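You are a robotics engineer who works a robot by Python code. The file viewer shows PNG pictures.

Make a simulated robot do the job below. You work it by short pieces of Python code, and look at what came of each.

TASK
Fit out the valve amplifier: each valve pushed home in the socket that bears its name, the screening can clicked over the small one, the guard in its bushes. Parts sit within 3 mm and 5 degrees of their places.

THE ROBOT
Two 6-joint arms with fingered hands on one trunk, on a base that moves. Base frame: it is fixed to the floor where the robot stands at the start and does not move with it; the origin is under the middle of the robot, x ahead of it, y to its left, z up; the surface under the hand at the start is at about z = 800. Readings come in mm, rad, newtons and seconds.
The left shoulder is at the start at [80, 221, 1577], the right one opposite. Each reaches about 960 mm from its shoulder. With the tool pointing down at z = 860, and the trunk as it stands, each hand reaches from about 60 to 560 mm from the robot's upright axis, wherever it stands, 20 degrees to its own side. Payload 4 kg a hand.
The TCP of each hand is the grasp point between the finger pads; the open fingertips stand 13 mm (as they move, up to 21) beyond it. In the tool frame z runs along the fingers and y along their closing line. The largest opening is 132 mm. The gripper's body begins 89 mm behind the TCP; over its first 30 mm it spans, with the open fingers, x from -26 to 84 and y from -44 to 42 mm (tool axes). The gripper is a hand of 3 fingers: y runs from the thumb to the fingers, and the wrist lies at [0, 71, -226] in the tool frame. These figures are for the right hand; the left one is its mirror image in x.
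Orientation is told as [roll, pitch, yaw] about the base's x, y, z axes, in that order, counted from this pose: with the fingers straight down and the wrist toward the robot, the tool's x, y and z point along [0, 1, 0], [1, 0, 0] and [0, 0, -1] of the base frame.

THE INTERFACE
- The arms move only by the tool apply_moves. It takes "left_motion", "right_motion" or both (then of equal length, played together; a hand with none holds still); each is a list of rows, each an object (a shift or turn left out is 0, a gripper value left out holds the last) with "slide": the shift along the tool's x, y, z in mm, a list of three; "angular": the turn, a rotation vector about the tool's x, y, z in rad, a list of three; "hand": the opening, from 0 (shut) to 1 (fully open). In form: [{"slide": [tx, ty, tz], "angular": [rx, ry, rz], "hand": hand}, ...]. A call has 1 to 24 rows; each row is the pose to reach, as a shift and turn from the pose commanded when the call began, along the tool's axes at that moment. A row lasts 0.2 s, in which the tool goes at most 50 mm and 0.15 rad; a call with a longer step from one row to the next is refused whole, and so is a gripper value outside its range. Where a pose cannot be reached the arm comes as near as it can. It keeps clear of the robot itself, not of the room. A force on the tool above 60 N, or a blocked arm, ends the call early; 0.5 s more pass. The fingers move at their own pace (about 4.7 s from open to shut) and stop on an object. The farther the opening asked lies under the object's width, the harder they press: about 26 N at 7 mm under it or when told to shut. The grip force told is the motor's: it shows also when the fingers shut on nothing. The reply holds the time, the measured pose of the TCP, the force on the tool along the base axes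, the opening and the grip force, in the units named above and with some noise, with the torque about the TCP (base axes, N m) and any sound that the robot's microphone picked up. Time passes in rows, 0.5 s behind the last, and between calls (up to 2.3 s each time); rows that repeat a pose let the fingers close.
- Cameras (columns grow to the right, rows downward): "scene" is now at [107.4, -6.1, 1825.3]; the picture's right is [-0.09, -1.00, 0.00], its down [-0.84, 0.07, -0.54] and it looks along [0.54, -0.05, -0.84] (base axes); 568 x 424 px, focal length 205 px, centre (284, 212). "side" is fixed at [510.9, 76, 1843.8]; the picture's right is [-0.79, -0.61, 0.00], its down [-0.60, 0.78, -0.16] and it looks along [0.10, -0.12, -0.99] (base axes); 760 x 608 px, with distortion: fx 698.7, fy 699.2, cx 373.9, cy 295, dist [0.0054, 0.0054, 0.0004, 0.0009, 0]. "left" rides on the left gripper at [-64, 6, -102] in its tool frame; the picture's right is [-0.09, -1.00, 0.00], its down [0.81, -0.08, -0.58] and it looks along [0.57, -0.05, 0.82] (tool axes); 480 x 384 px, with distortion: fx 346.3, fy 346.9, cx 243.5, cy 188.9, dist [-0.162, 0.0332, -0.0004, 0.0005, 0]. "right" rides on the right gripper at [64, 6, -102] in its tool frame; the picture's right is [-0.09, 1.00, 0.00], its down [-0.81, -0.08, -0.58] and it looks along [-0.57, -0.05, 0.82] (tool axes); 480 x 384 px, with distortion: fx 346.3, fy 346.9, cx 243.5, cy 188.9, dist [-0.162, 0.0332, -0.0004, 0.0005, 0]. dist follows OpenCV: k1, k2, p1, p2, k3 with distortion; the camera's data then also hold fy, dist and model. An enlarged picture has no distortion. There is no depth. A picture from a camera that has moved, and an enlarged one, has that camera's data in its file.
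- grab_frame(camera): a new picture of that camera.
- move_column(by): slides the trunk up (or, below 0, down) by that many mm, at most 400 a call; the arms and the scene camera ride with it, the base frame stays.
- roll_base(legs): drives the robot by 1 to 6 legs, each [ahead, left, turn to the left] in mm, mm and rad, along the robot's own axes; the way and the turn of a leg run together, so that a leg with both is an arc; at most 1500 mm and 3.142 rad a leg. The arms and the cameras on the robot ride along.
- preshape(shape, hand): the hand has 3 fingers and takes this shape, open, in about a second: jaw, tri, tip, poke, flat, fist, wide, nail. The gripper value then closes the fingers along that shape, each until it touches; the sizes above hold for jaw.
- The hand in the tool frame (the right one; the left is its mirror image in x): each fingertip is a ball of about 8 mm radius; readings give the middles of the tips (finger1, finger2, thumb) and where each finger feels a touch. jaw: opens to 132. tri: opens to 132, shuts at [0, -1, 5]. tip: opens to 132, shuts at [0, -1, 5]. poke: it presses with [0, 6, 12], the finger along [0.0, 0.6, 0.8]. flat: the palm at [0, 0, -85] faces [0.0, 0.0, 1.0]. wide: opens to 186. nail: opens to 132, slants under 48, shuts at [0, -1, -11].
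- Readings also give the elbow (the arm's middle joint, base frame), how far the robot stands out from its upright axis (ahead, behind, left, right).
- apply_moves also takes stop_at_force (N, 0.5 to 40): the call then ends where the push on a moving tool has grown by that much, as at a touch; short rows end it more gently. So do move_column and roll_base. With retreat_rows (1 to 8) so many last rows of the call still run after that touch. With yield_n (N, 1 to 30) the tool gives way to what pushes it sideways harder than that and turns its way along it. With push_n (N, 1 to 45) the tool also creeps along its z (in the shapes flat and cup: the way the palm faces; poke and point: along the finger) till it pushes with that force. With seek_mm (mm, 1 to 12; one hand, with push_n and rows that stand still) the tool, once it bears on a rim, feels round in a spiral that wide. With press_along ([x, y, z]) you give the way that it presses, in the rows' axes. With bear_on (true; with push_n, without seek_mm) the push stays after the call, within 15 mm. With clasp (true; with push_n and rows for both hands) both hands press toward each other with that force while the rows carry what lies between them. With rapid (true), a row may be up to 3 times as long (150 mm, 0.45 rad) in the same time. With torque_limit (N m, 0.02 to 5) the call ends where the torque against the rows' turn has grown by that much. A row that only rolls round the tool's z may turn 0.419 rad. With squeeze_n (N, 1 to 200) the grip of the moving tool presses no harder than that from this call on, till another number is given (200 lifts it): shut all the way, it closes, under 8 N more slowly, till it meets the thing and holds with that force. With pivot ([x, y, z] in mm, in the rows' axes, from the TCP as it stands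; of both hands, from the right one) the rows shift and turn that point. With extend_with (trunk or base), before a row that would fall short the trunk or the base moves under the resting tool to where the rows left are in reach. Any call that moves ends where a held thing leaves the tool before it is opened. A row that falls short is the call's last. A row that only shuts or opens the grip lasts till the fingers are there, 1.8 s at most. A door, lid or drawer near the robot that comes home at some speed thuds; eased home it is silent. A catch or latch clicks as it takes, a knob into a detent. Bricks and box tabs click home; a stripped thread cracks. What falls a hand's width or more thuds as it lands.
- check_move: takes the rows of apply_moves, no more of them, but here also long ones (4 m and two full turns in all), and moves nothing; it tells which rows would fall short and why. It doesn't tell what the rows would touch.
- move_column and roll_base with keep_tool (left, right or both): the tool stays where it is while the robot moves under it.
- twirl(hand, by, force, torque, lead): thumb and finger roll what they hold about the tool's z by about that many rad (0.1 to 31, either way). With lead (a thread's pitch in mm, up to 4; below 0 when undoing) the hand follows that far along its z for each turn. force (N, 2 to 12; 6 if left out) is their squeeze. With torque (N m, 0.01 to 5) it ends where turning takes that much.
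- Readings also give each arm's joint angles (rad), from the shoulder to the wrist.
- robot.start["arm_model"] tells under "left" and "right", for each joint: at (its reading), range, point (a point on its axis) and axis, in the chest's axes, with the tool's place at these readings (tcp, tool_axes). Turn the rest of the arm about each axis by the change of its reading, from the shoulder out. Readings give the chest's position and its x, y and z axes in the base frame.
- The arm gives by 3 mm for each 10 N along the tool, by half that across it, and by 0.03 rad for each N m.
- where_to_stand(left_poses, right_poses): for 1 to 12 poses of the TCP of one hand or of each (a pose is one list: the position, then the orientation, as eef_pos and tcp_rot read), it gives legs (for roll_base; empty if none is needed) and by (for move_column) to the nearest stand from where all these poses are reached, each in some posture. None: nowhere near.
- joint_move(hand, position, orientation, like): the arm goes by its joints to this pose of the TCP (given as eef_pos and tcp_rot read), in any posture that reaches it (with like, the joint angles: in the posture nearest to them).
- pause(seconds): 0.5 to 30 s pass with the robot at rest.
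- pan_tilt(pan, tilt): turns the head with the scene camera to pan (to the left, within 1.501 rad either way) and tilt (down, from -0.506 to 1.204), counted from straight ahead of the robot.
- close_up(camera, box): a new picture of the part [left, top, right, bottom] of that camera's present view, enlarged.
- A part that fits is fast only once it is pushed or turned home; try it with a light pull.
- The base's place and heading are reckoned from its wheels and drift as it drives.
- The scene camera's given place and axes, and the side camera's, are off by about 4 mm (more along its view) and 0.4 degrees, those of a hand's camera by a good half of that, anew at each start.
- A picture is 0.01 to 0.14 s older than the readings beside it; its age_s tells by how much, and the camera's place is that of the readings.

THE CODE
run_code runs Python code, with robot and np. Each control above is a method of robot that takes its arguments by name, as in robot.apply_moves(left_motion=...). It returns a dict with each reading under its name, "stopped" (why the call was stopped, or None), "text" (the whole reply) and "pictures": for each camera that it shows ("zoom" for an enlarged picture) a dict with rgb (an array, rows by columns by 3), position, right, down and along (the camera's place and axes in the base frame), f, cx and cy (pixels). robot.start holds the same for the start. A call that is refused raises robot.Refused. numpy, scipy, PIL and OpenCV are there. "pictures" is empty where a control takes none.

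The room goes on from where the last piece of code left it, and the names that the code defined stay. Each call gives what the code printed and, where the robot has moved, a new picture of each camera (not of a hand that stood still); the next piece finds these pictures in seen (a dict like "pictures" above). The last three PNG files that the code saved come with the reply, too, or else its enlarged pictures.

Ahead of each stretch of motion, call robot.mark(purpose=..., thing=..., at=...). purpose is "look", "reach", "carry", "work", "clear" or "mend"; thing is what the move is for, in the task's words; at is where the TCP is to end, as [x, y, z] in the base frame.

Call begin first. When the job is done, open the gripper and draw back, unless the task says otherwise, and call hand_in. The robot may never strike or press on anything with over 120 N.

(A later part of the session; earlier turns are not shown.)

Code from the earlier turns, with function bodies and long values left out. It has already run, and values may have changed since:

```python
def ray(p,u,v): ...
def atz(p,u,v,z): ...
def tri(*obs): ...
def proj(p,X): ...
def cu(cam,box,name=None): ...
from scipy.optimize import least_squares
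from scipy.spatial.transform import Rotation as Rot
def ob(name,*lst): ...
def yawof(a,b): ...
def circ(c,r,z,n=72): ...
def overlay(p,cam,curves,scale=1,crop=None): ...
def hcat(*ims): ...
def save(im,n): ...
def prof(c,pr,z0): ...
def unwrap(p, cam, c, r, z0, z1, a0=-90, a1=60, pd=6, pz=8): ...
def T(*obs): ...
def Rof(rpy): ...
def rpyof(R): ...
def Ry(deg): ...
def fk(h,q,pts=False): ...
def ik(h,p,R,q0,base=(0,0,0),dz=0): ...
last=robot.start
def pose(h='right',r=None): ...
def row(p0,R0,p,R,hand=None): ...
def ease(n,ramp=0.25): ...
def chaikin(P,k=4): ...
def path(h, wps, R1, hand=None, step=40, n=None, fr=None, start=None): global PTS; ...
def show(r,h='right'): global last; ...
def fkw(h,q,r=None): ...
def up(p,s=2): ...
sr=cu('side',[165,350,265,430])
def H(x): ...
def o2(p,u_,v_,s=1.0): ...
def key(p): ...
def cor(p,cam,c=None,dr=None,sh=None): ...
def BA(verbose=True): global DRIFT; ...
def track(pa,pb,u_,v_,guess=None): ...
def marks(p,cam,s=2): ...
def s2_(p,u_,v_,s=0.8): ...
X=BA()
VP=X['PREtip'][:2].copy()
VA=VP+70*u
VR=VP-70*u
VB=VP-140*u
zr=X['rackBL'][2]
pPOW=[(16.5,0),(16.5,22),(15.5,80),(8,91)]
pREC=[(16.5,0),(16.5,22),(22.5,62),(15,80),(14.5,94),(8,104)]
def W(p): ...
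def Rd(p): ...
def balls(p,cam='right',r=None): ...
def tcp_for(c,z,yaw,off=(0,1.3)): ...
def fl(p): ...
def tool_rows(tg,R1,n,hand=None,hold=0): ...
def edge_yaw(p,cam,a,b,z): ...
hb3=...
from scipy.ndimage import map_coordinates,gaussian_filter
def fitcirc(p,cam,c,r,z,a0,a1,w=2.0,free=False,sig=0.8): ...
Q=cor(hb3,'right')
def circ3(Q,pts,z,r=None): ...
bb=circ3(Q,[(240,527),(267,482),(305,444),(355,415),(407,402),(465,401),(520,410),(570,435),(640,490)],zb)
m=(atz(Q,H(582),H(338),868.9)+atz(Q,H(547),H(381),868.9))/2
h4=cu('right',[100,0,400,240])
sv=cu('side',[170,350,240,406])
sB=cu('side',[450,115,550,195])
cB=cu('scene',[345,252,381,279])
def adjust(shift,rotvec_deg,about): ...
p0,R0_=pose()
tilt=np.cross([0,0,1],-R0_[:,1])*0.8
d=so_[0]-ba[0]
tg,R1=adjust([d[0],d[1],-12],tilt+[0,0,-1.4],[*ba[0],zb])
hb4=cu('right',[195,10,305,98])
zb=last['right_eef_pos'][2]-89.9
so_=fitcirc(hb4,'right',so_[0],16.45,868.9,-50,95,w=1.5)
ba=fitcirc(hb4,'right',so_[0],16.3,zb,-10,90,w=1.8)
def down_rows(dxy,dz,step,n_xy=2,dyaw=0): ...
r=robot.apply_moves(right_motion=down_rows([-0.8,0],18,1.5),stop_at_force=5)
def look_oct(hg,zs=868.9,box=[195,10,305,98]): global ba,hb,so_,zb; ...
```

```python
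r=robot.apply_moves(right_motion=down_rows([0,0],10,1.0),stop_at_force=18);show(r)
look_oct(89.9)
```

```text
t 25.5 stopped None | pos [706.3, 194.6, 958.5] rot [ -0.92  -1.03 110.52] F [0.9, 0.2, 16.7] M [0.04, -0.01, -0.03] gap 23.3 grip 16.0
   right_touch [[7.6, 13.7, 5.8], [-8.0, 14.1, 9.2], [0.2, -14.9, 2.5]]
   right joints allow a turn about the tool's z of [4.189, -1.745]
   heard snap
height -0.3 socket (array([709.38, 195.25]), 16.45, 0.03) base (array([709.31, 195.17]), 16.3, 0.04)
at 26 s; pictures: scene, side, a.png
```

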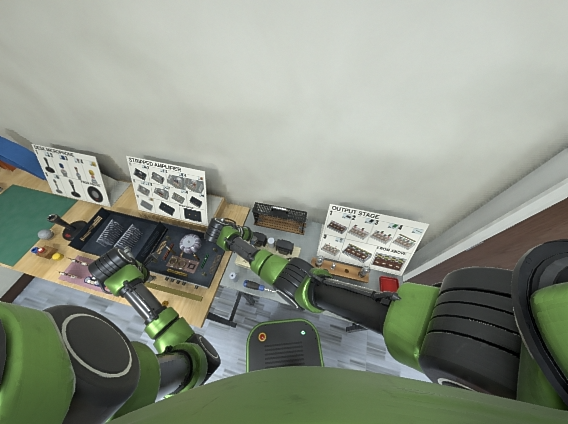

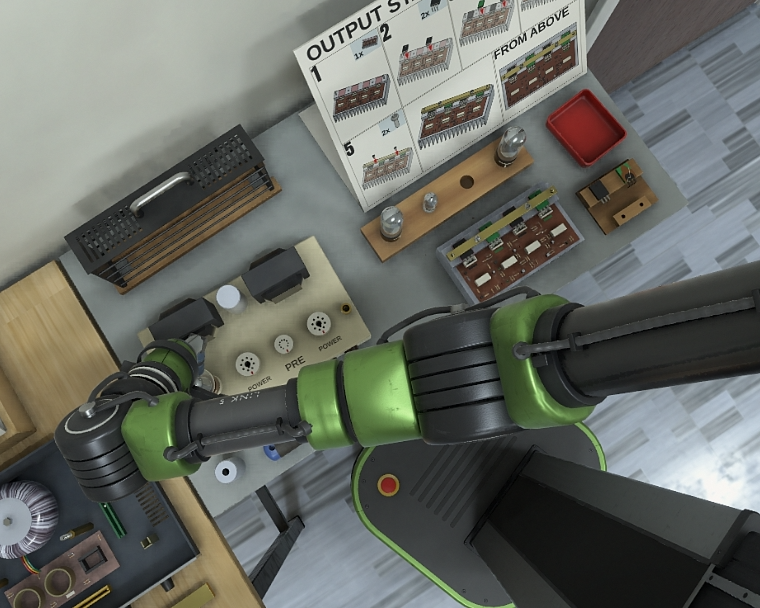

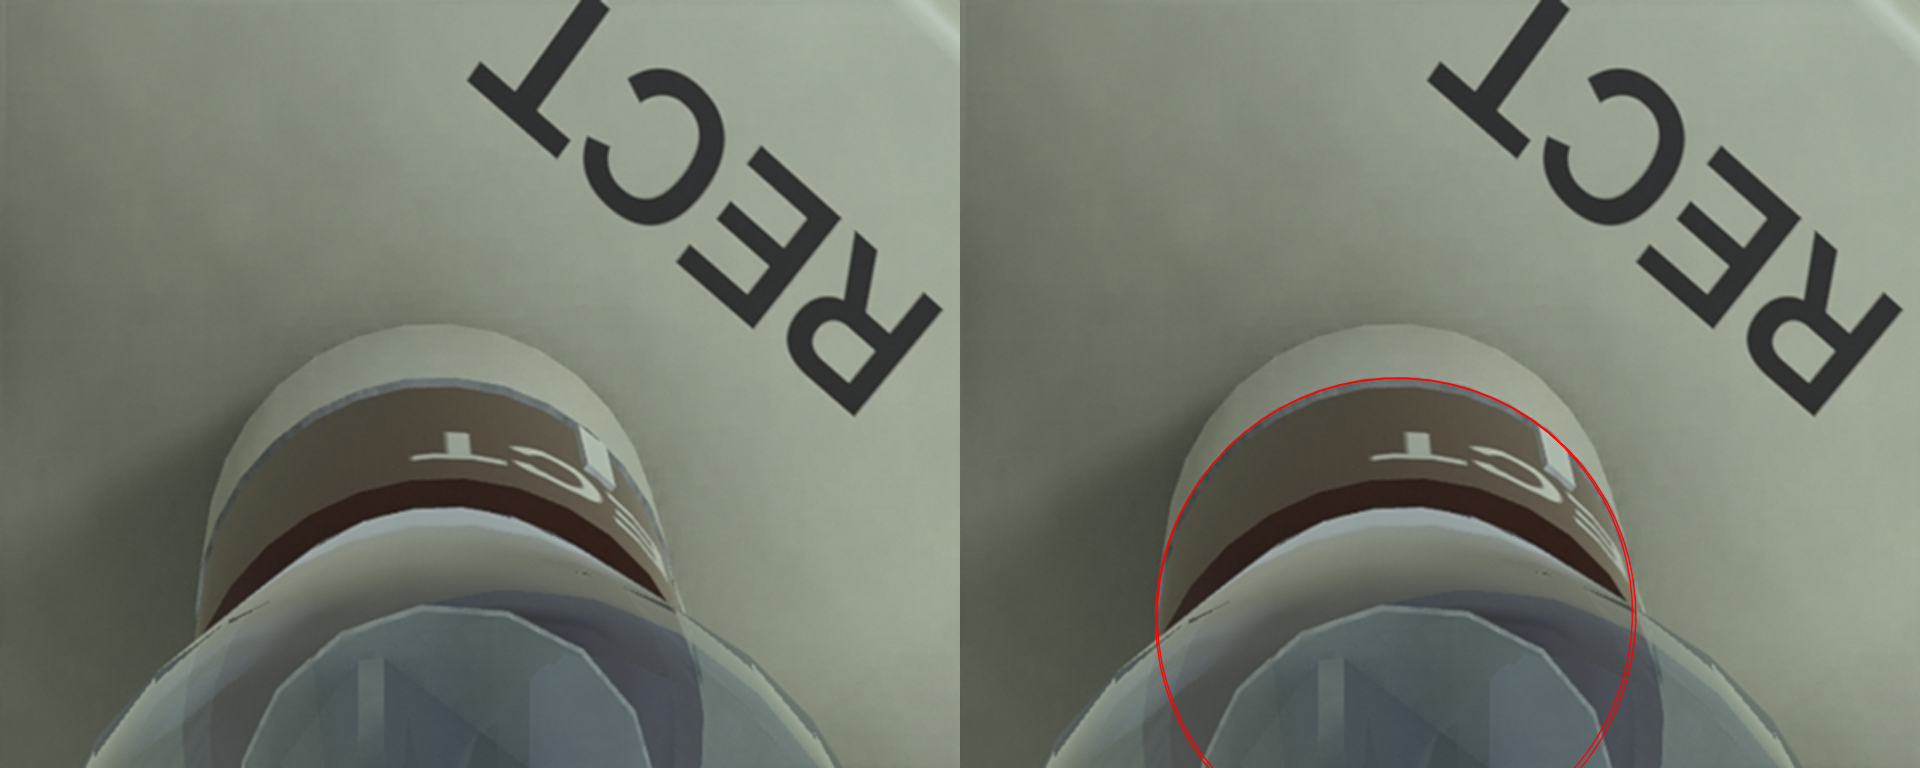

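```python
def up_rows(dz,n):
    p0,R0=pose();return [row(p0,R0,p0+[0,0,dz*i/n],R0) for i in range(1,n+1)]
r=robot.apply_moves(right_motion=up_rows(11,4));show(r)
look_oct(89.9)
```

```text
t 26.8 stopped None | pos [707.7, 194.0, 959.0] rot [ -0.52  -0.74 110.47] F [3.3, 2.8, -6.2] M [-0.08, 0.01, -0.03] gap 22.9 grip 15.7
   right_touch [[7.6, 13.6, 4.9], [-9.3, 13.1, 5.4], [-1.1, -13.1, 3.7]]
   right joints allow a turn about the tool's z of [4.189, -1.745]
height 0.2 socket (array([709.9 , 194.13]), 16.45, 0.04) base (array([709.69, 194.05]), 16.3, 0.03)
at 27 s; pictures: scene, side, a.png
```

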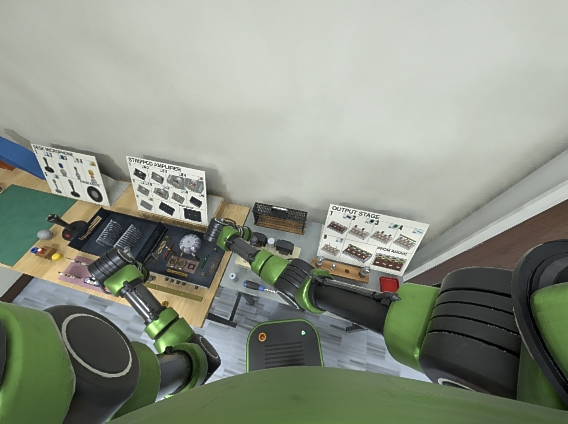

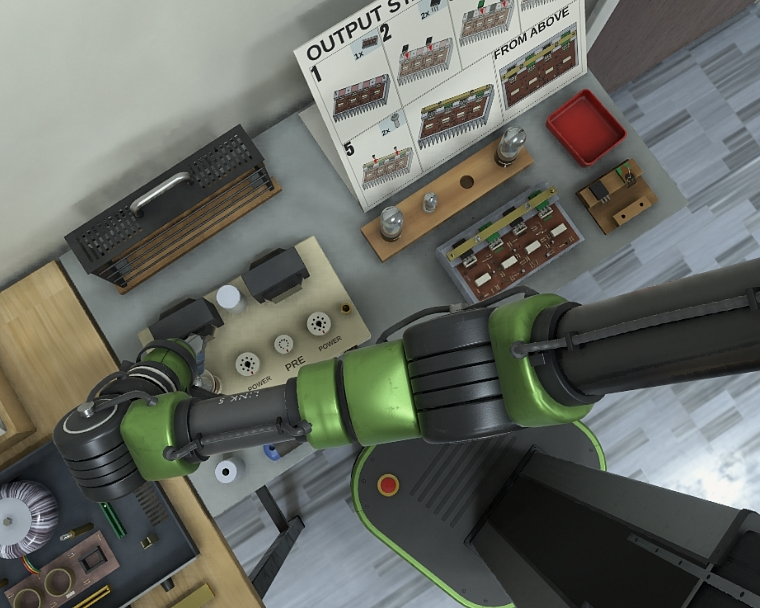

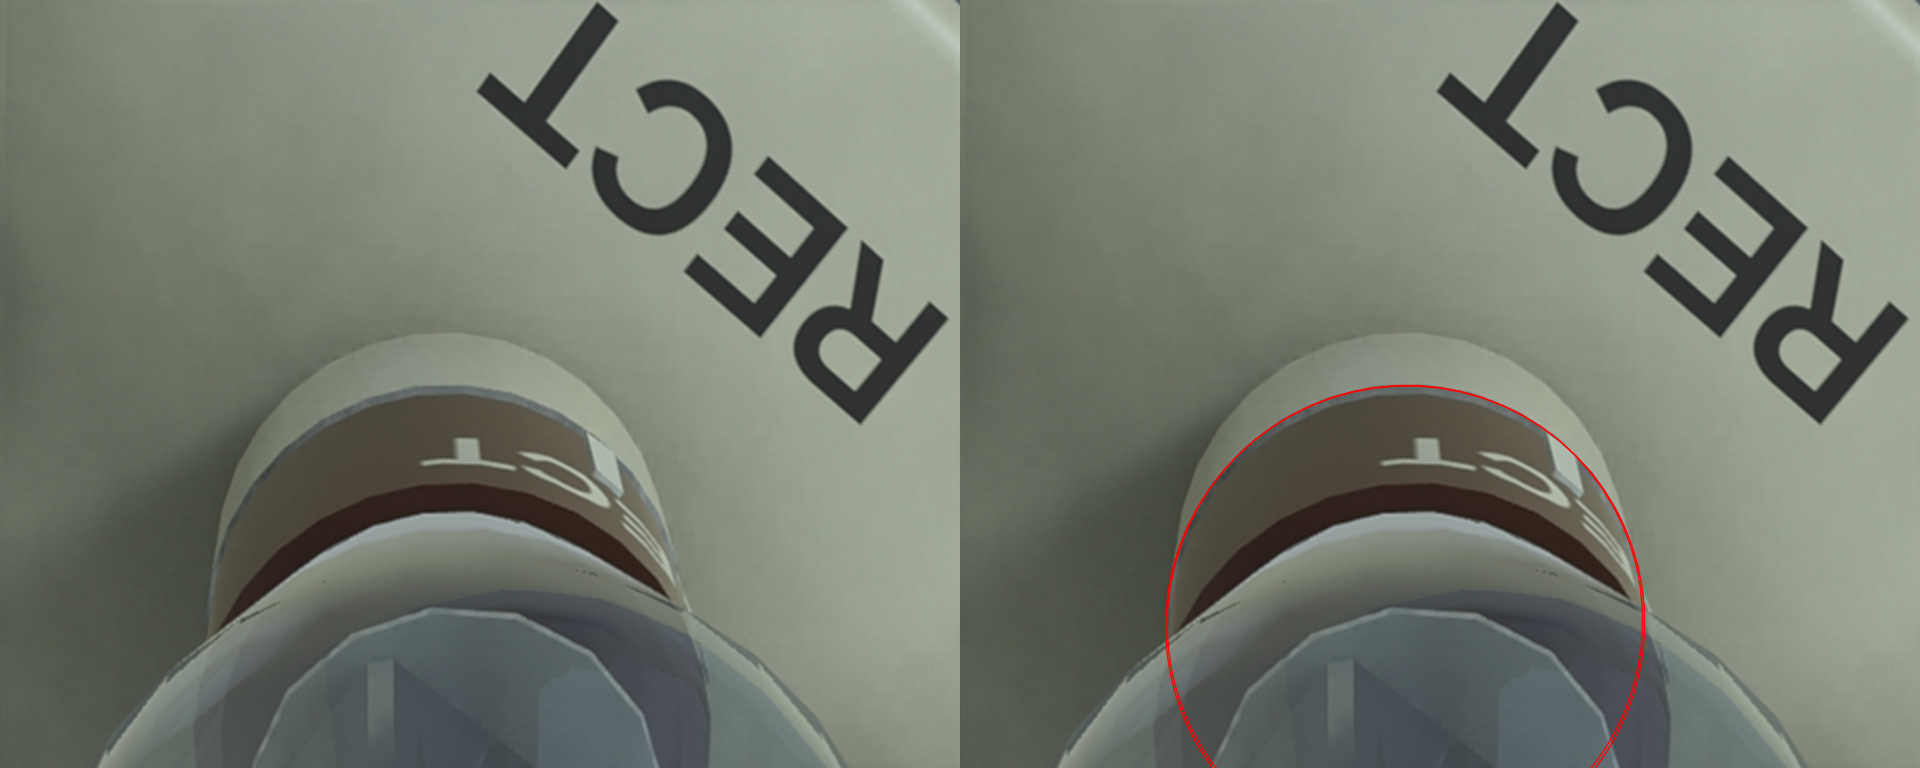

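```python
def release_and_reach(name,nxt,tg,yaw,zup,zover,open1,open2):
    p0,R0=pose()
    robot.mark(purpose='clear',thing=name,at=fl(p0))
    r=robot.apply_moves(right_motion=[{'hand':open1}]);show(r)
    p0,R0=pose()
    rows=path('right',[[p0[0],p0[1],zup],[tg[0],tg[1],zover],tg],Ry(yaw),hand=open2,step=44,fr=[0,1,1])
    c=robot.check_move(right_motion=rows)['text']
    assert c.startswith('every row') and r['right_grip_force']<2,c
    robot.mark(purpose='reach',thing=nxt,at=fl(tg))
    r=robot.apply_moves(right_motion=rows);show(r);print('aim',tg.round(1),len(rows))
tg=tcp_for(VA,884,138,(0,1.1))
release_and_reach('RECT valve','POWER valve',tg,138,1035,1005,0.29,0.36)
h4=cu('right',[100,20,400,260]);hb=cu('right',[190,40,310,136])
pPOW=[(16.3,0),(16.3,22),(15.5,80),(8,91)]
save(hcat(overlay(h4,'right',prof(VA,pPOW,zr),2),overlay(hb,'right',prof(VA,pPOW[:1],zr),2)),'a.png')
```

```text
t 28.5 stopped None | pos [706.4, 194.0, 959.5] rot [ -0.52  -0.74 110.47] F [-0.6, 0.2, 0.0] M [0.03, -0.02, 0.01] gap 38.8 grip 0.1
   left_mean force [-0.2, -0.03, 0.24]
   right_mean force [1.57, 0.94, -0.38]
   right joints allow a turn about the tool's z of [4.189, -1.745]
t 32.3 stopped None | pos [648.1, -146.5, 884.6] rot [  0.17  -0.29 138.25] F [0.0, 0.3, 0.5] M [0.02, 0.01, 0.02] gap 46.1 grip 0.1
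   right joints allow a turn about the tool's z of [1.745, -0.698]
aim [ 646.2 -144.   884. ] 14
at 32 s; pictures: scene, right, side, a.png
```

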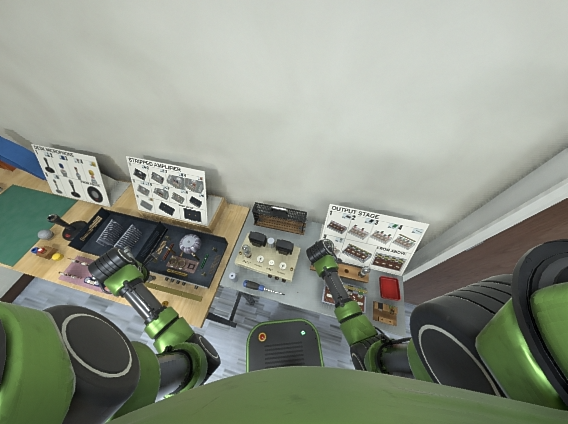

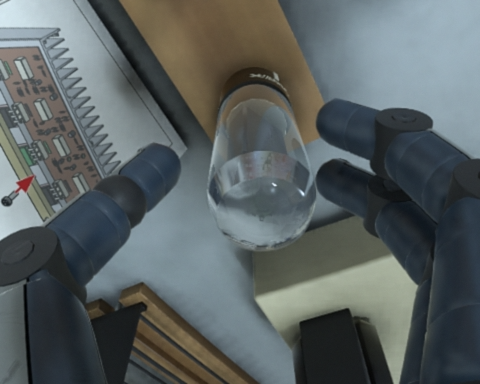

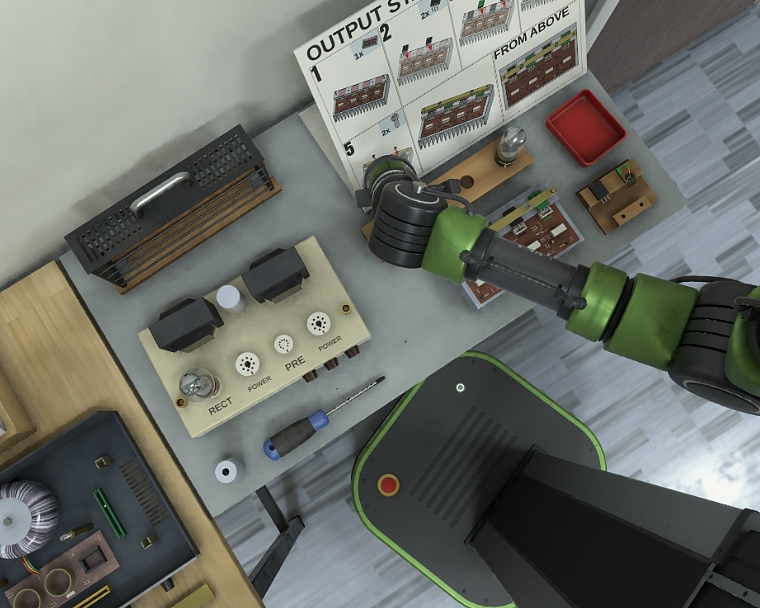

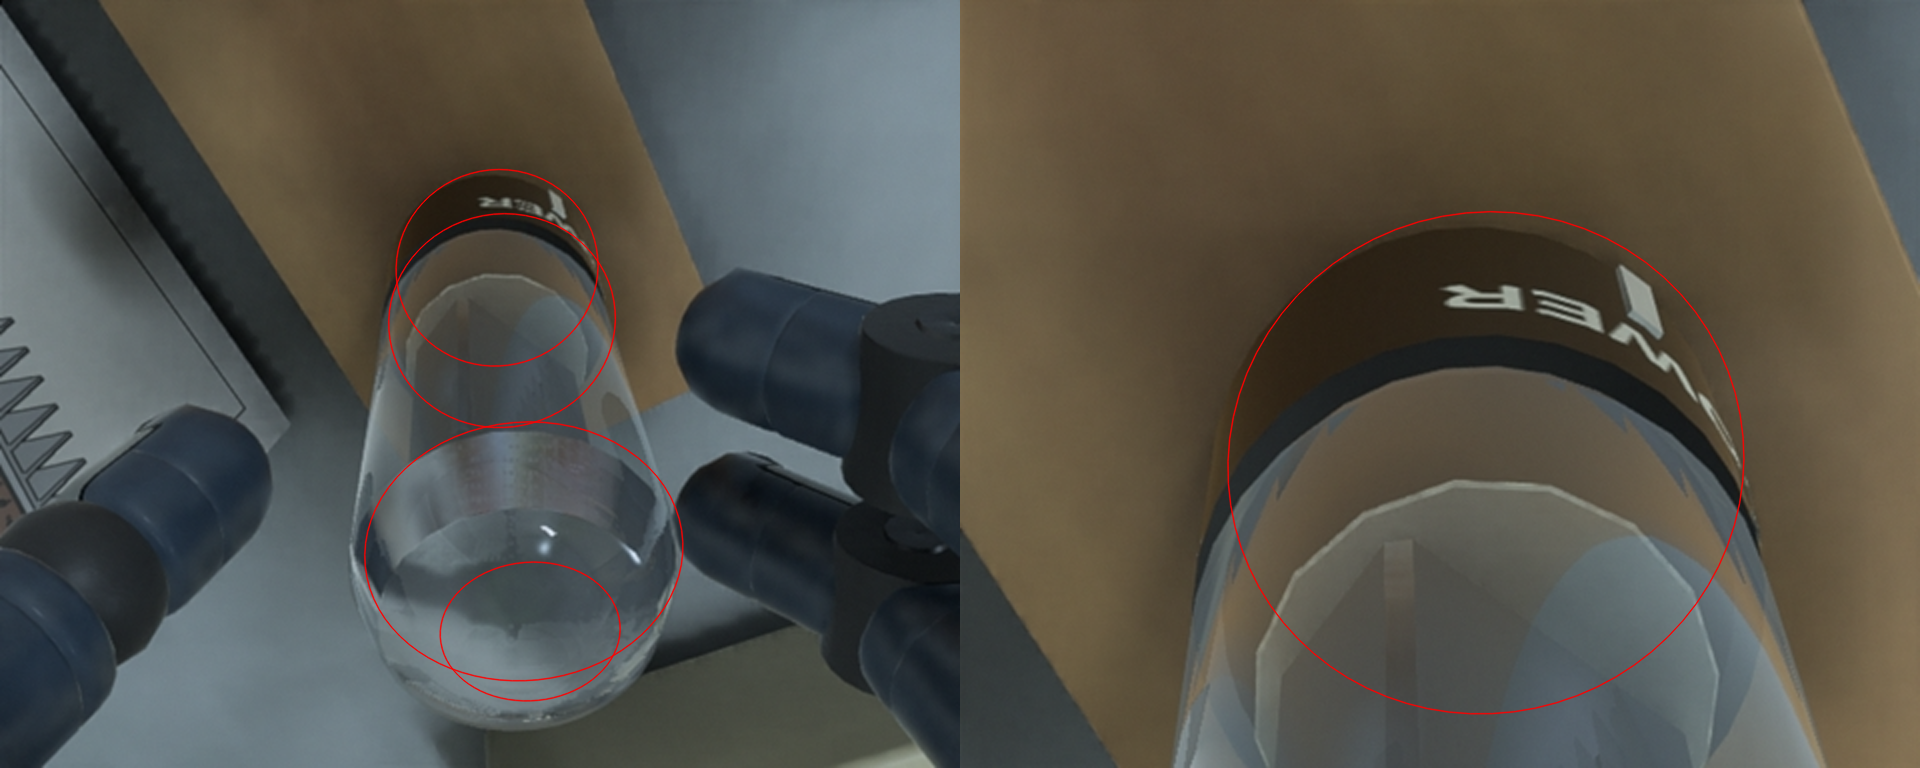

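```python
def tooloff(c,z):
    p0,R0=pose();return (R0.T@(Rd([c[0],c[1],z])-p0)).round(2)
f_=fitcirc(hb,'right',VA,16.3,zr,15,120,w=1.5);print(f_,VA,tooloff(f_[0],880))
print('anode',edge_yaw(hb,'right',(H(1413-960),H(540)),(H(1665-960),H(722)),856),edge_yaw(hb,'right',(H(1385-960),H(541)),(H(1281-960),H(672)),856))
save(unwrap(hb,'right',f_[0],16.5,822,846,-40,110),'a.png')
print(last['right_joint angles'])
```

```text
(array([ 648.96, -144.14]), 16.3, 0.02) [ 647.59099508 -143.99250938] [-1.41  3.08  4.61]
anode 6.0 5.6
[-0.213, -0.197, 0.0, 1.614, -0.635, -1.059, -1.984]
at 32 s; pictures: a.png
```

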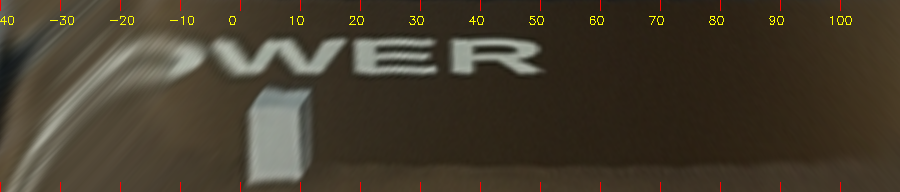

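```python
def grip(sx,sy,mid,sq=16):
    r=robot.apply_moves(right_motion=[{'slide':[sx,sy,0],'hand':mid},{'slide':[sx,sy,0],'hand':0.0}],squeeze_n=sq);show(r)
def carry(name,tg,yaw,zup,zover,zend,step=42):
    p0,R0=pose()
    rows=path('right',[[p0[0],p0[1],zup],[tg[0],tg[1],zover],tg],Ry(yaw),step=step,fr=[0,1,1])
    c=robot.check_move(right_motion=rows)['text']
    assert c.startswith('every row') and last['right_grip_force']>8 and len(last['right_touch'])==3,c
    robot.mark(purpose='carry',thing=name,at=fl([tg[0],tg[1],zend]))
    r=robot.apply_moves(right_motion=rows);show(r);print('aim',tg.round(1),yaw,len(rows))
grip(-0.9,1.2,0.31)
hg=last['right_eef_pos'][2]-zr;hb=cu('right',[190,40,310,136]);hbg=hb
f2_=fitcirc(hb,'right',f_[0],16.3,zr,15,120,w=1.5);off=tooloff(f2_[0],zr);print(hg,f2_,off)
yaw=np.degrees(last['right_tcp_rot'][2])-22.6-5.7
tg=tcp_for(X['P2'],868.9+hg+21,yaw,off)
carry('POWER valve',tg,yaw,1005,1000,868.9+hg,step=32)
zb=last['right_eef_pos'][2]-hg
hb=cu('right',[185,20,315,124]);h4=cu('right',[100,20,400,260])
so_=fitcirc(hb,'right',X['P2'],16.45,868.9,-50,95,w=2);ba=fitcirc(hb,'right',W(pose()[0]+pose()[1]@off),16.3,zb,-10,90,w=1.5);print(so_,ba,zb-868.9)
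pPOW=[(16.3,0),(16.3,22),(16,80),(8,94)]
save(hcat(overlay(h4,'right',prof(ba[0],pPOW,zb),2),overlay(hb,'right',[circ(so_[0],16.45,868.9),circ(ba[0],16.3,zb)],2)),'a.png')
save(unwrap(hb,'right',ba[0],16.5,zb-2,zb+22,-60,90),'b.png')
```

```text
t 34.1 stopped None | pos [647.7, -144.0, 884.7] rot [  0.17  -0.29 138.25] F [0.4, 0.3, 0.5] M [0.0, -0.02, -0.03] gap 23.9 grip 11.4
   right_touch [[9.2, 16.6, 4.2], [-7.8, 14.7, 5.3], [0.1, -13.9, 3.1]]
   right joints allow a turn about the tool's z of [1.745, -0.698]
60.20602998933725 (array([ 648.54, -145.21]), 16.3, 0.02) [ 1.1   0.44 60.21]
t 37.1 stopped None | pos [640.2, 34.3, 951.4] rot [ -0.34   0.11 110.24] F [0.0, -0.7, 0.0] M [0.02, 0.02, 0.01] gap 23.2 grip 11.3
   right_touch [[9.4, 15.7, 5.2], [-8.0, 14.2, 5.0], [0.1, -13.7, 4.3]]
   right joints allow a turn about the tool's z of [0.349, -1.571]
aim [641.2  33.3 950.1] 109.95471596506765 12
(array([641.11,  32.21]), 16.45, 0.03) (array([641.88,  34.48]), 16.3, 0.03) 22.293970010662747
at 37 s; pictures: scene, right, side, a.png, b.png
```

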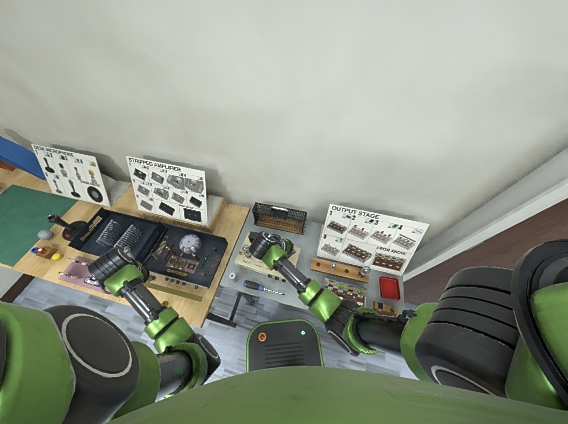

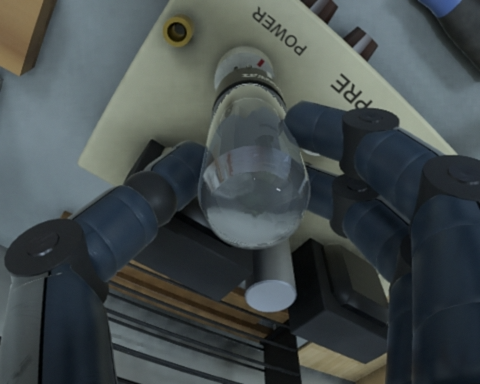

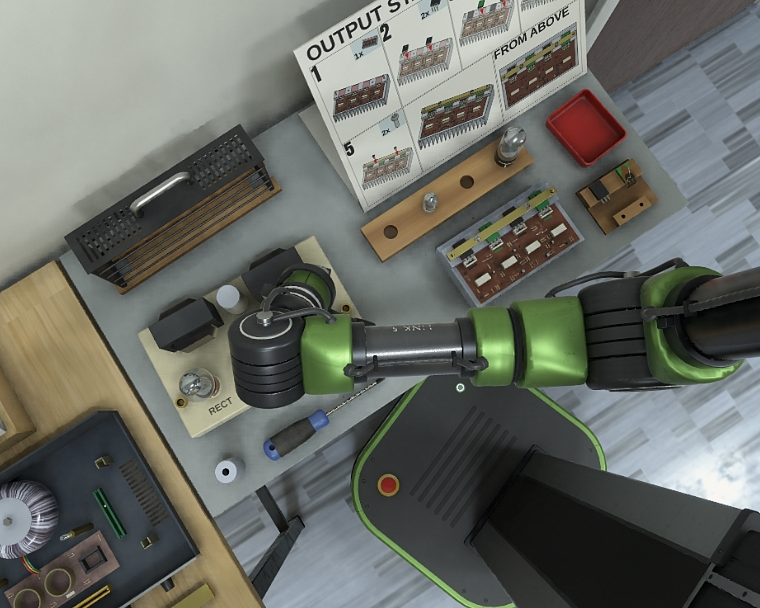

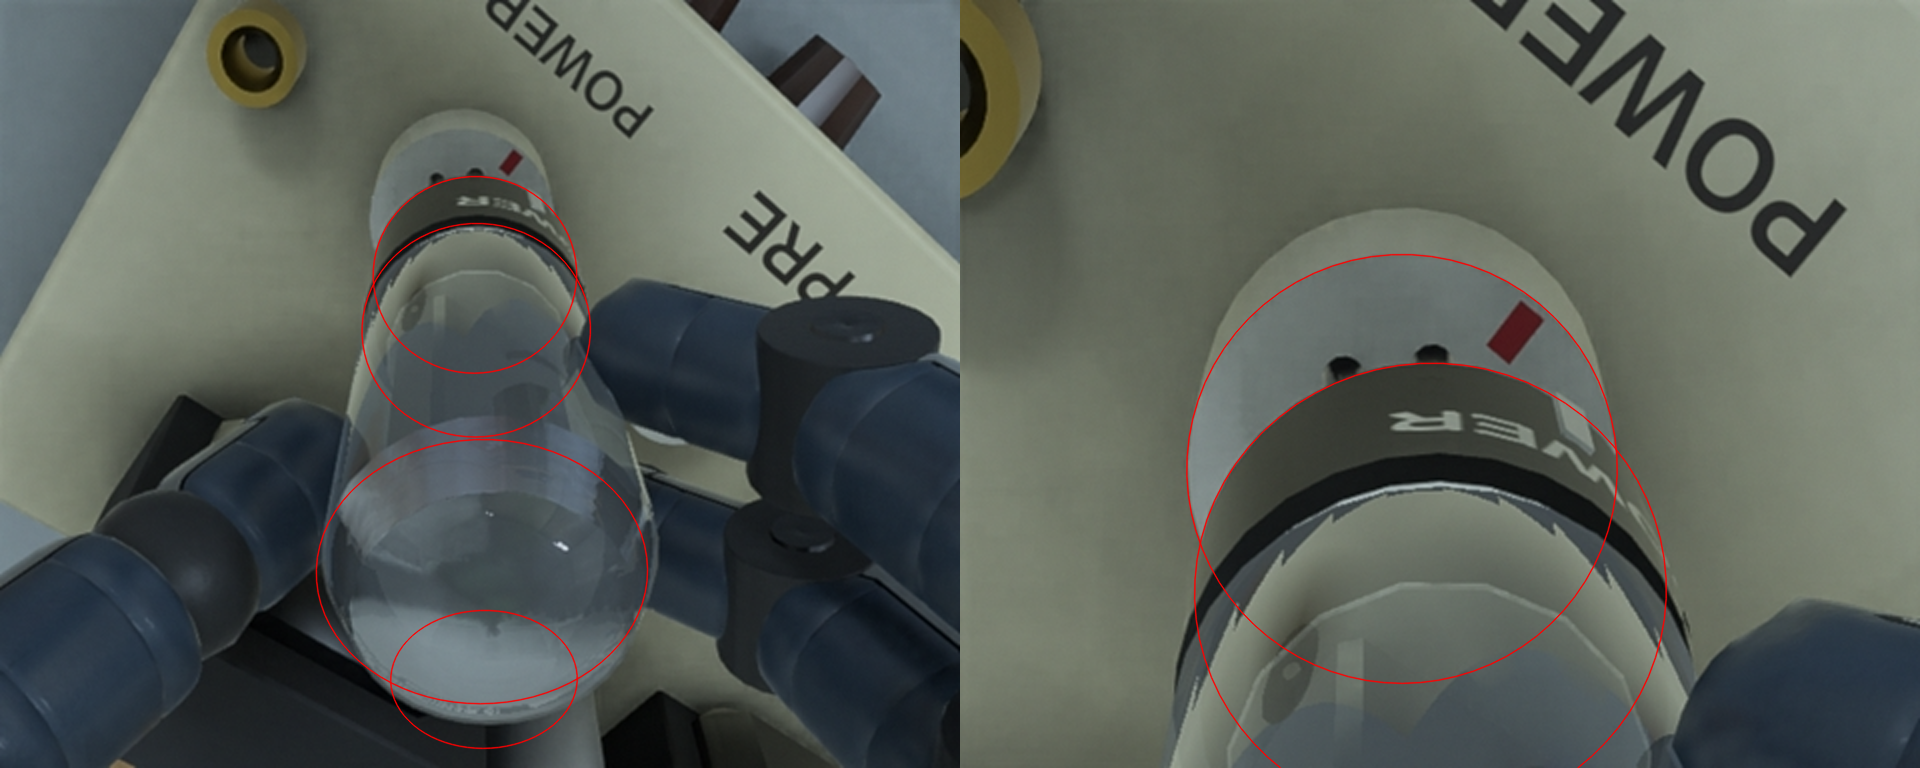

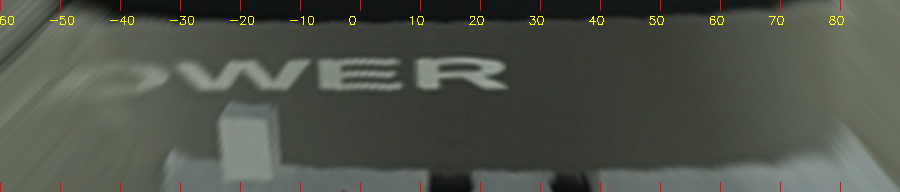

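```python
p0,R0_=pose()
tilt=np.cross([0,0,1],-1.4*R0_[:,0]-0.5*R0_[:,1])
d=(so_[0]-ba[0])*0.8
tg,R1=adjust([d[0],d[1],-6],tilt+[0,0,-2.8],[*ba[0],zb])
r=robot.apply_moves(right_motion=tool_rows(tg,R1,2));show(r);print(tg,np.degrees(rpyof(R1)))
def look_pow(w=2):
    global so_,ba,zb,hb,h4
    zb=last['right_eef_pos'][2]-hg
    hb=cu('right',[185,20,315,124]);h4=cu('right',[100,20,400,260])
    so_=fitcirc(hb,'right',so_[0],16.45,868.9,-40,85,w=w);ba=fitcirc(hb,'right',W(pose()[0]+pose()[1]@off),16.3,zb,-10,90,w=1.5);print(so_,ba,round(zb-868.9,1))
    save(hcat(overlay(h4,'right',prof(ba[0],pPOW,zb),2),overlay(hb,'right',[circ(so_[0],16.45,868.9),circ(ba[0],16.3,zb)],2)),'a.png')
    save(unwrap(hb,'right',ba[0],16.5,zb-2,zb+22,-60,90),'b.png')
look_pow()
```

```text
t 38.0 stopped None | pos [642.1, 32.0, 943.8] rot [  1.26  -0.46 107.14] F [-0.1, -0.4, -0.3] M [0.03, 0.01, 0.02] gap 23.2 grip 11.3
   right_touch [[8.5, 15.1, 5.3], [-8.1, 13.9, 5.1], [-0.7, -13.6, 4.8]]
   right joints allow a turn about the tool's z of [0.349, -1.571]
[641.09947685  32.44719271 945.37226434] [  1.06786897  -0.35097636 107.43401054]
(array([642.25,  31.31]), 16.45, 0.04) (array([642.34,  31.88]), 16.3, 0.02) 14.7
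at 38 s; pictures: scene, right, side, a.png, b.png
```

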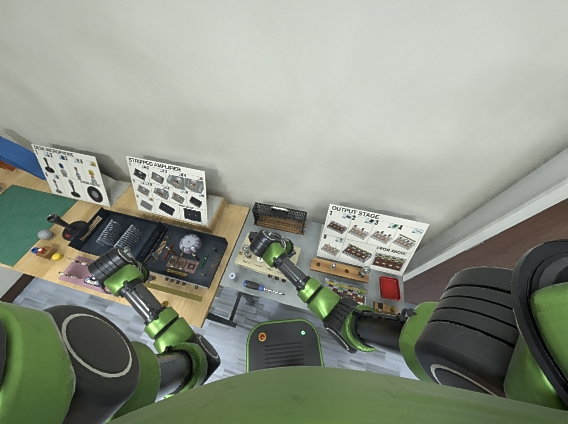

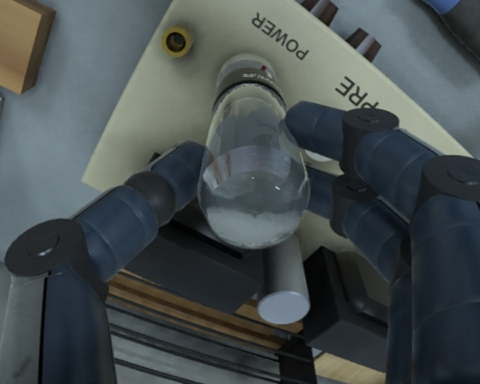

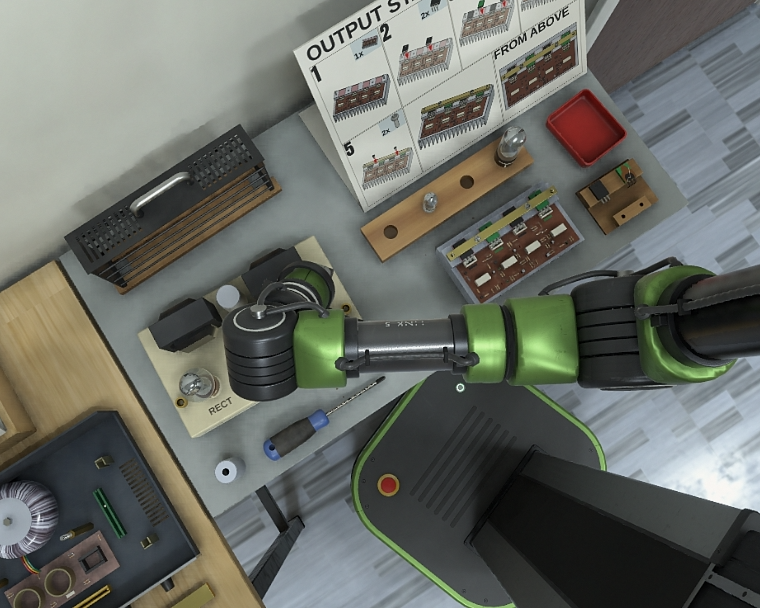

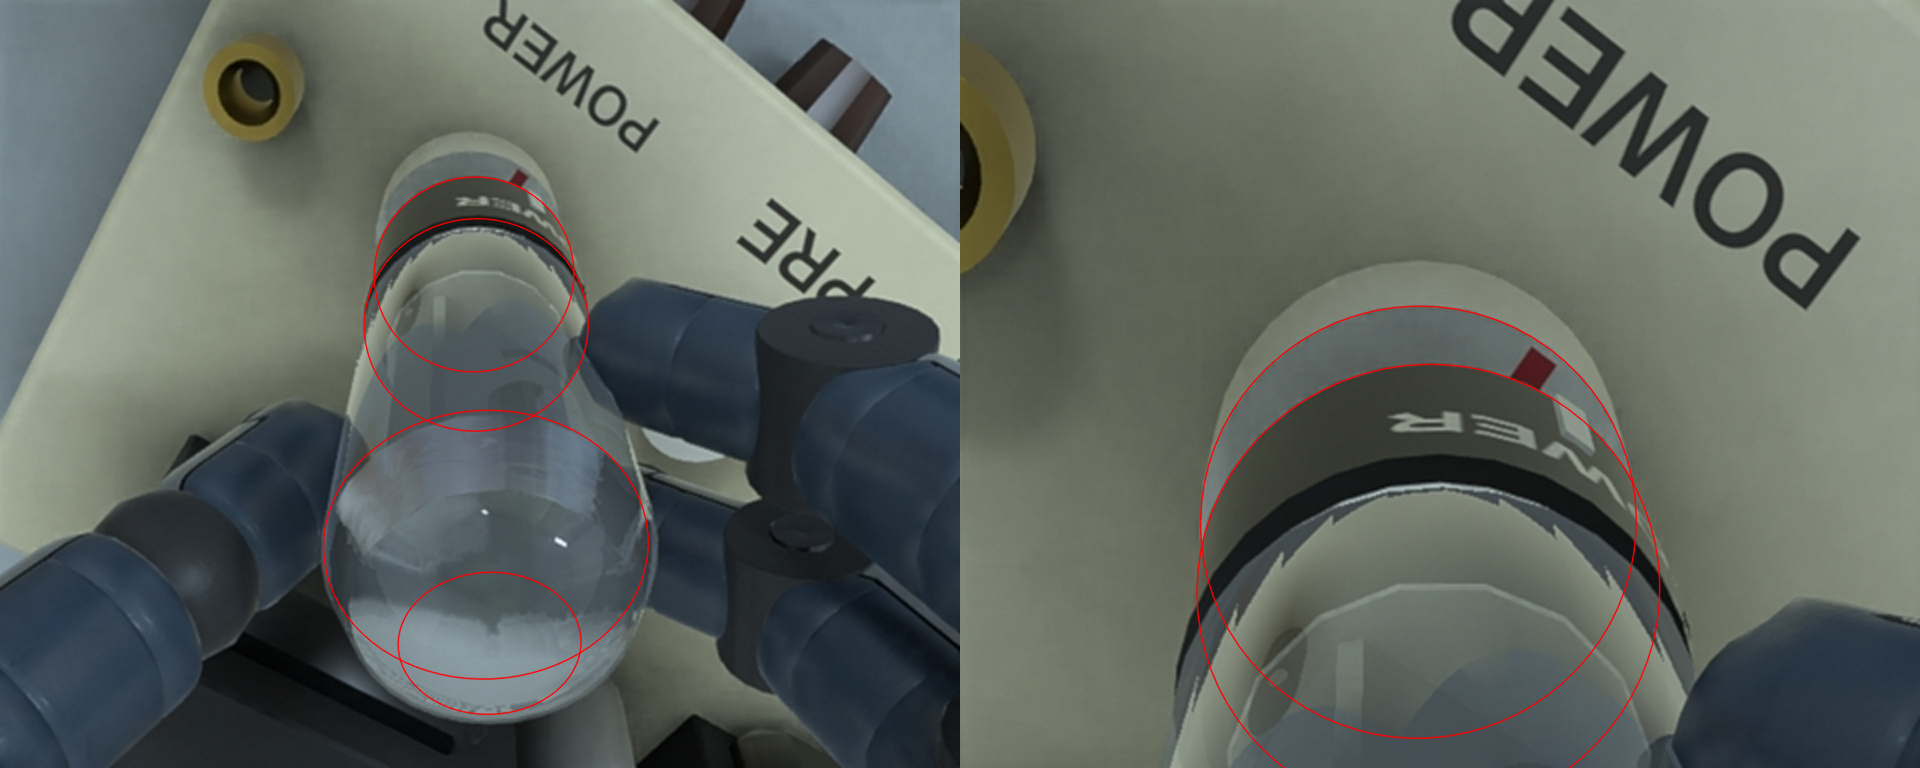

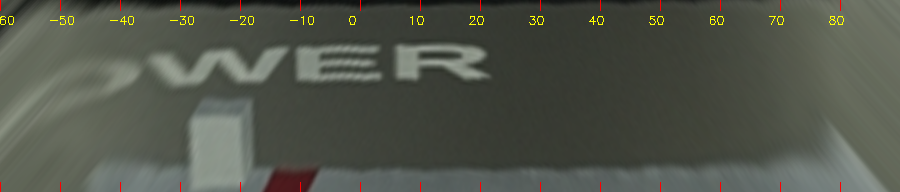

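```python
robot.mark(purpose='work',thing='POWER valve',at=fl([642,31.6,929]))
r=robot.apply_moves(right_motion=down_rows([0,-0.4],13,1.7),stop_at_force=5);show(r)
if not r['stopped'] and r['right_contact_force'][2]<3:
    r=robot.apply_moves(right_motion=down_rows([0,0],9,1.3),stop_at_force=16);show(r)
look_pow(1.2)
```

```text
t 40.2 stopped None | pos [640.6, 32.6, 931.5] rot [  1.38  -0.46 107.03] F [-0.8, 0.5, -0.8] M [-0.03, 0.0, -0.03] gap 23.2 grip 10.9
   right_touch [[8.6, 15.7, 4.7], [-8.4, 13.8, 4.8], [-0.2, -13.2, 3.5]]
   right joints allow a turn about the tool's z of [0.349, -1.571]
t 42.0 stopped None | pos [641.8, 31.9, 926.8] rot [  1.2   -0.4  106.97] F [1.8, -2.7, 12.0] M [0.0, 0.05, -0.04] gap 25.0 grip 16.4
   right_touch [[8.6, 15.1, 4.7], [-8.4, 13.9, 4.2], [0.1, -13.4, 2.7]]
   right joints allow a turn about the tool's z of [0.349, -1.571]
   heard snap
(array([642.34,  31.26]), 16.45, 0.03) (array([642.73,  31.27]), 16.3, 0.03) -2.3
at 42 s; pictures: scene, right, side, a.png, b.png
```

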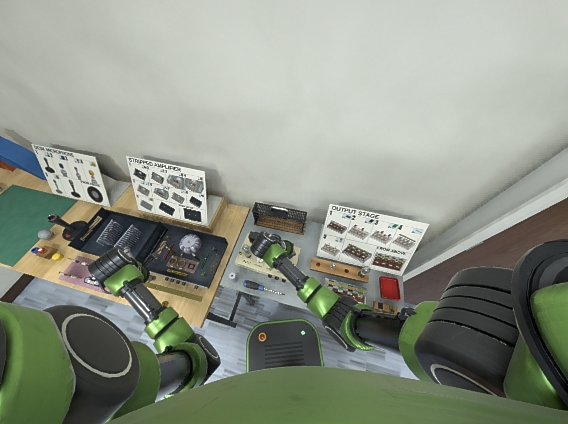

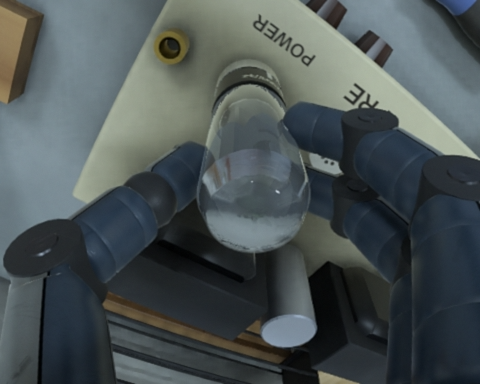

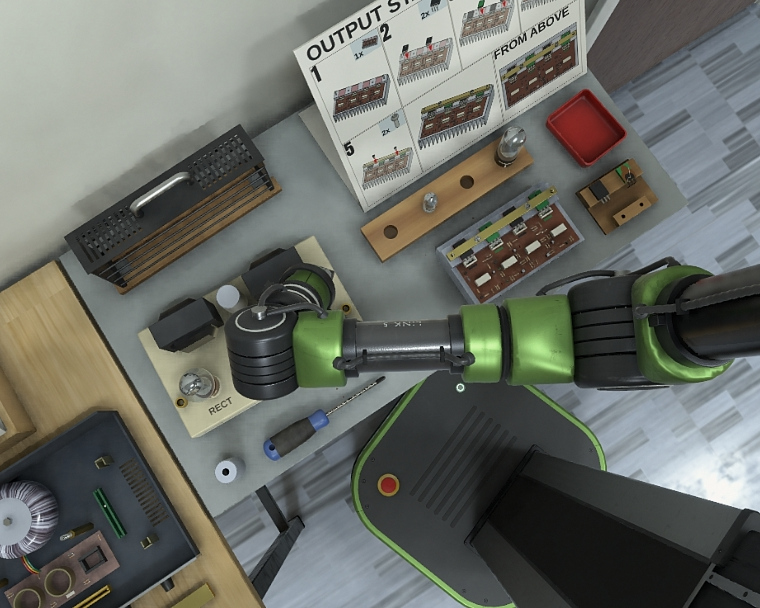

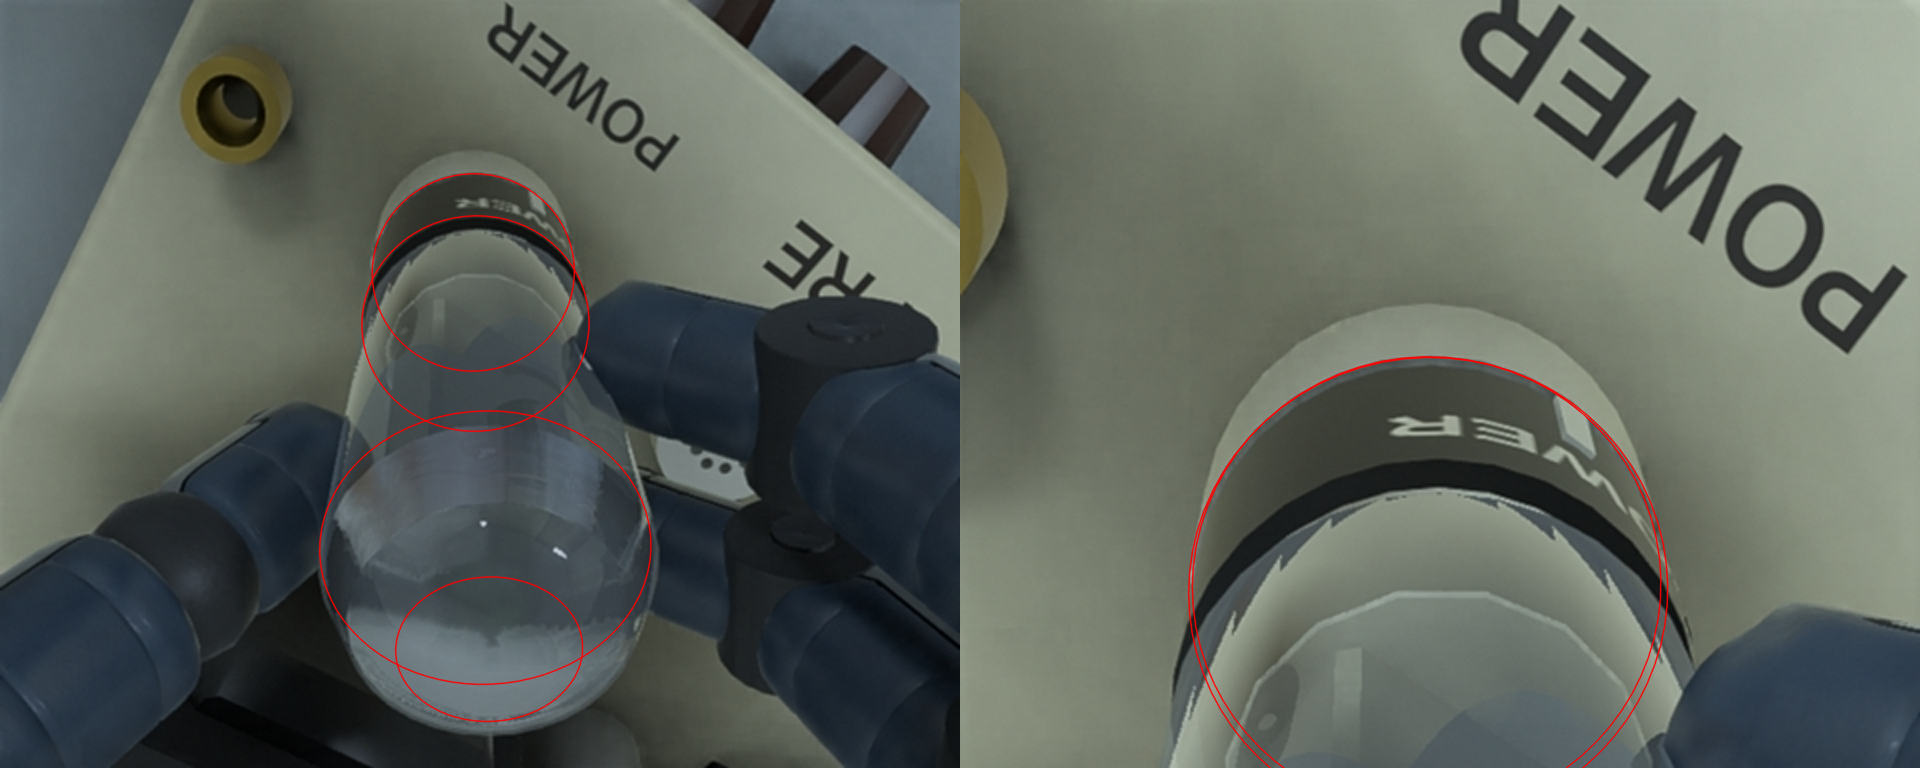

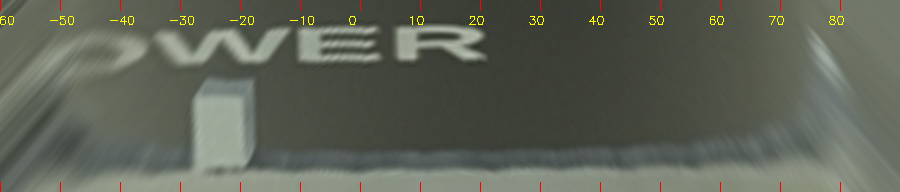

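```python
z0=last['right_eef_pos'][2]
r=robot.apply_moves(right_motion=up_rows(8.5,3));show(r)
assert r['right_contact_force'][2]<-2.5 and r['right_eef_pos'][2]-z0<3
tg=tcp_for(VP,856,97,(0,2.0))
release_and_reach('POWER valve','PRE valve',tg+[0,1,0],97,1040,975,0.29,0.31)
h4=cu('right',[100,20,400,260]);hb=cu('right',[180,75,320,187])
pPRE=[(10.3,0),(10.3,40),(1.5,51.6)]
save(hcat(overlay(h4,'right',prof(VP,pPRE,zr),2),up(hb)),'a.png')
```

```text
t 42.8 stopped None | pos [640.5, 33.1, 928.4] rot [  1.43  -0.63 107.03] F [3.3, -0.5, -4.1] M [0.01, -0.02, -0.04] gap 24.0 grip 16.3
   right_touch [[8.5, 15.4, 4.6], [-8.4, 13.8, 5.1], [-0.3, -14.1, 3.7]]
   right joints allow a turn about the tool's z of [0.349, -1.571]
t 44.4 stopped None | pos [640.2, 32.8, 928.9] rot [  1.43  -0.52 107.03] F [0.2, -0.3, -0.2] M [0.0, 0.0, 0.01] gap 38.0 grip 0.0
   left_mean force [-0.08, 0.22, -0.18]
   right_mean force [0.52, -0.03, -0.52]
   right joints allow a turn about the tool's z of [0.349, -1.571]
t 47.3 stopped None | pos [623.3, -211.2, 857.6] rot [ 0.    0.06 97.  ] F [-0.7, -0.1, -0.2] M [0.0, 0.01, 0.0] gap 41.4 grip 0.1
   right joints allow a turn about the tool's z of [4.887, -1.222]
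aim [ 623.1 -210.5  856. ] 12
at 47 s; pictures: scene, right, side, a.png
```

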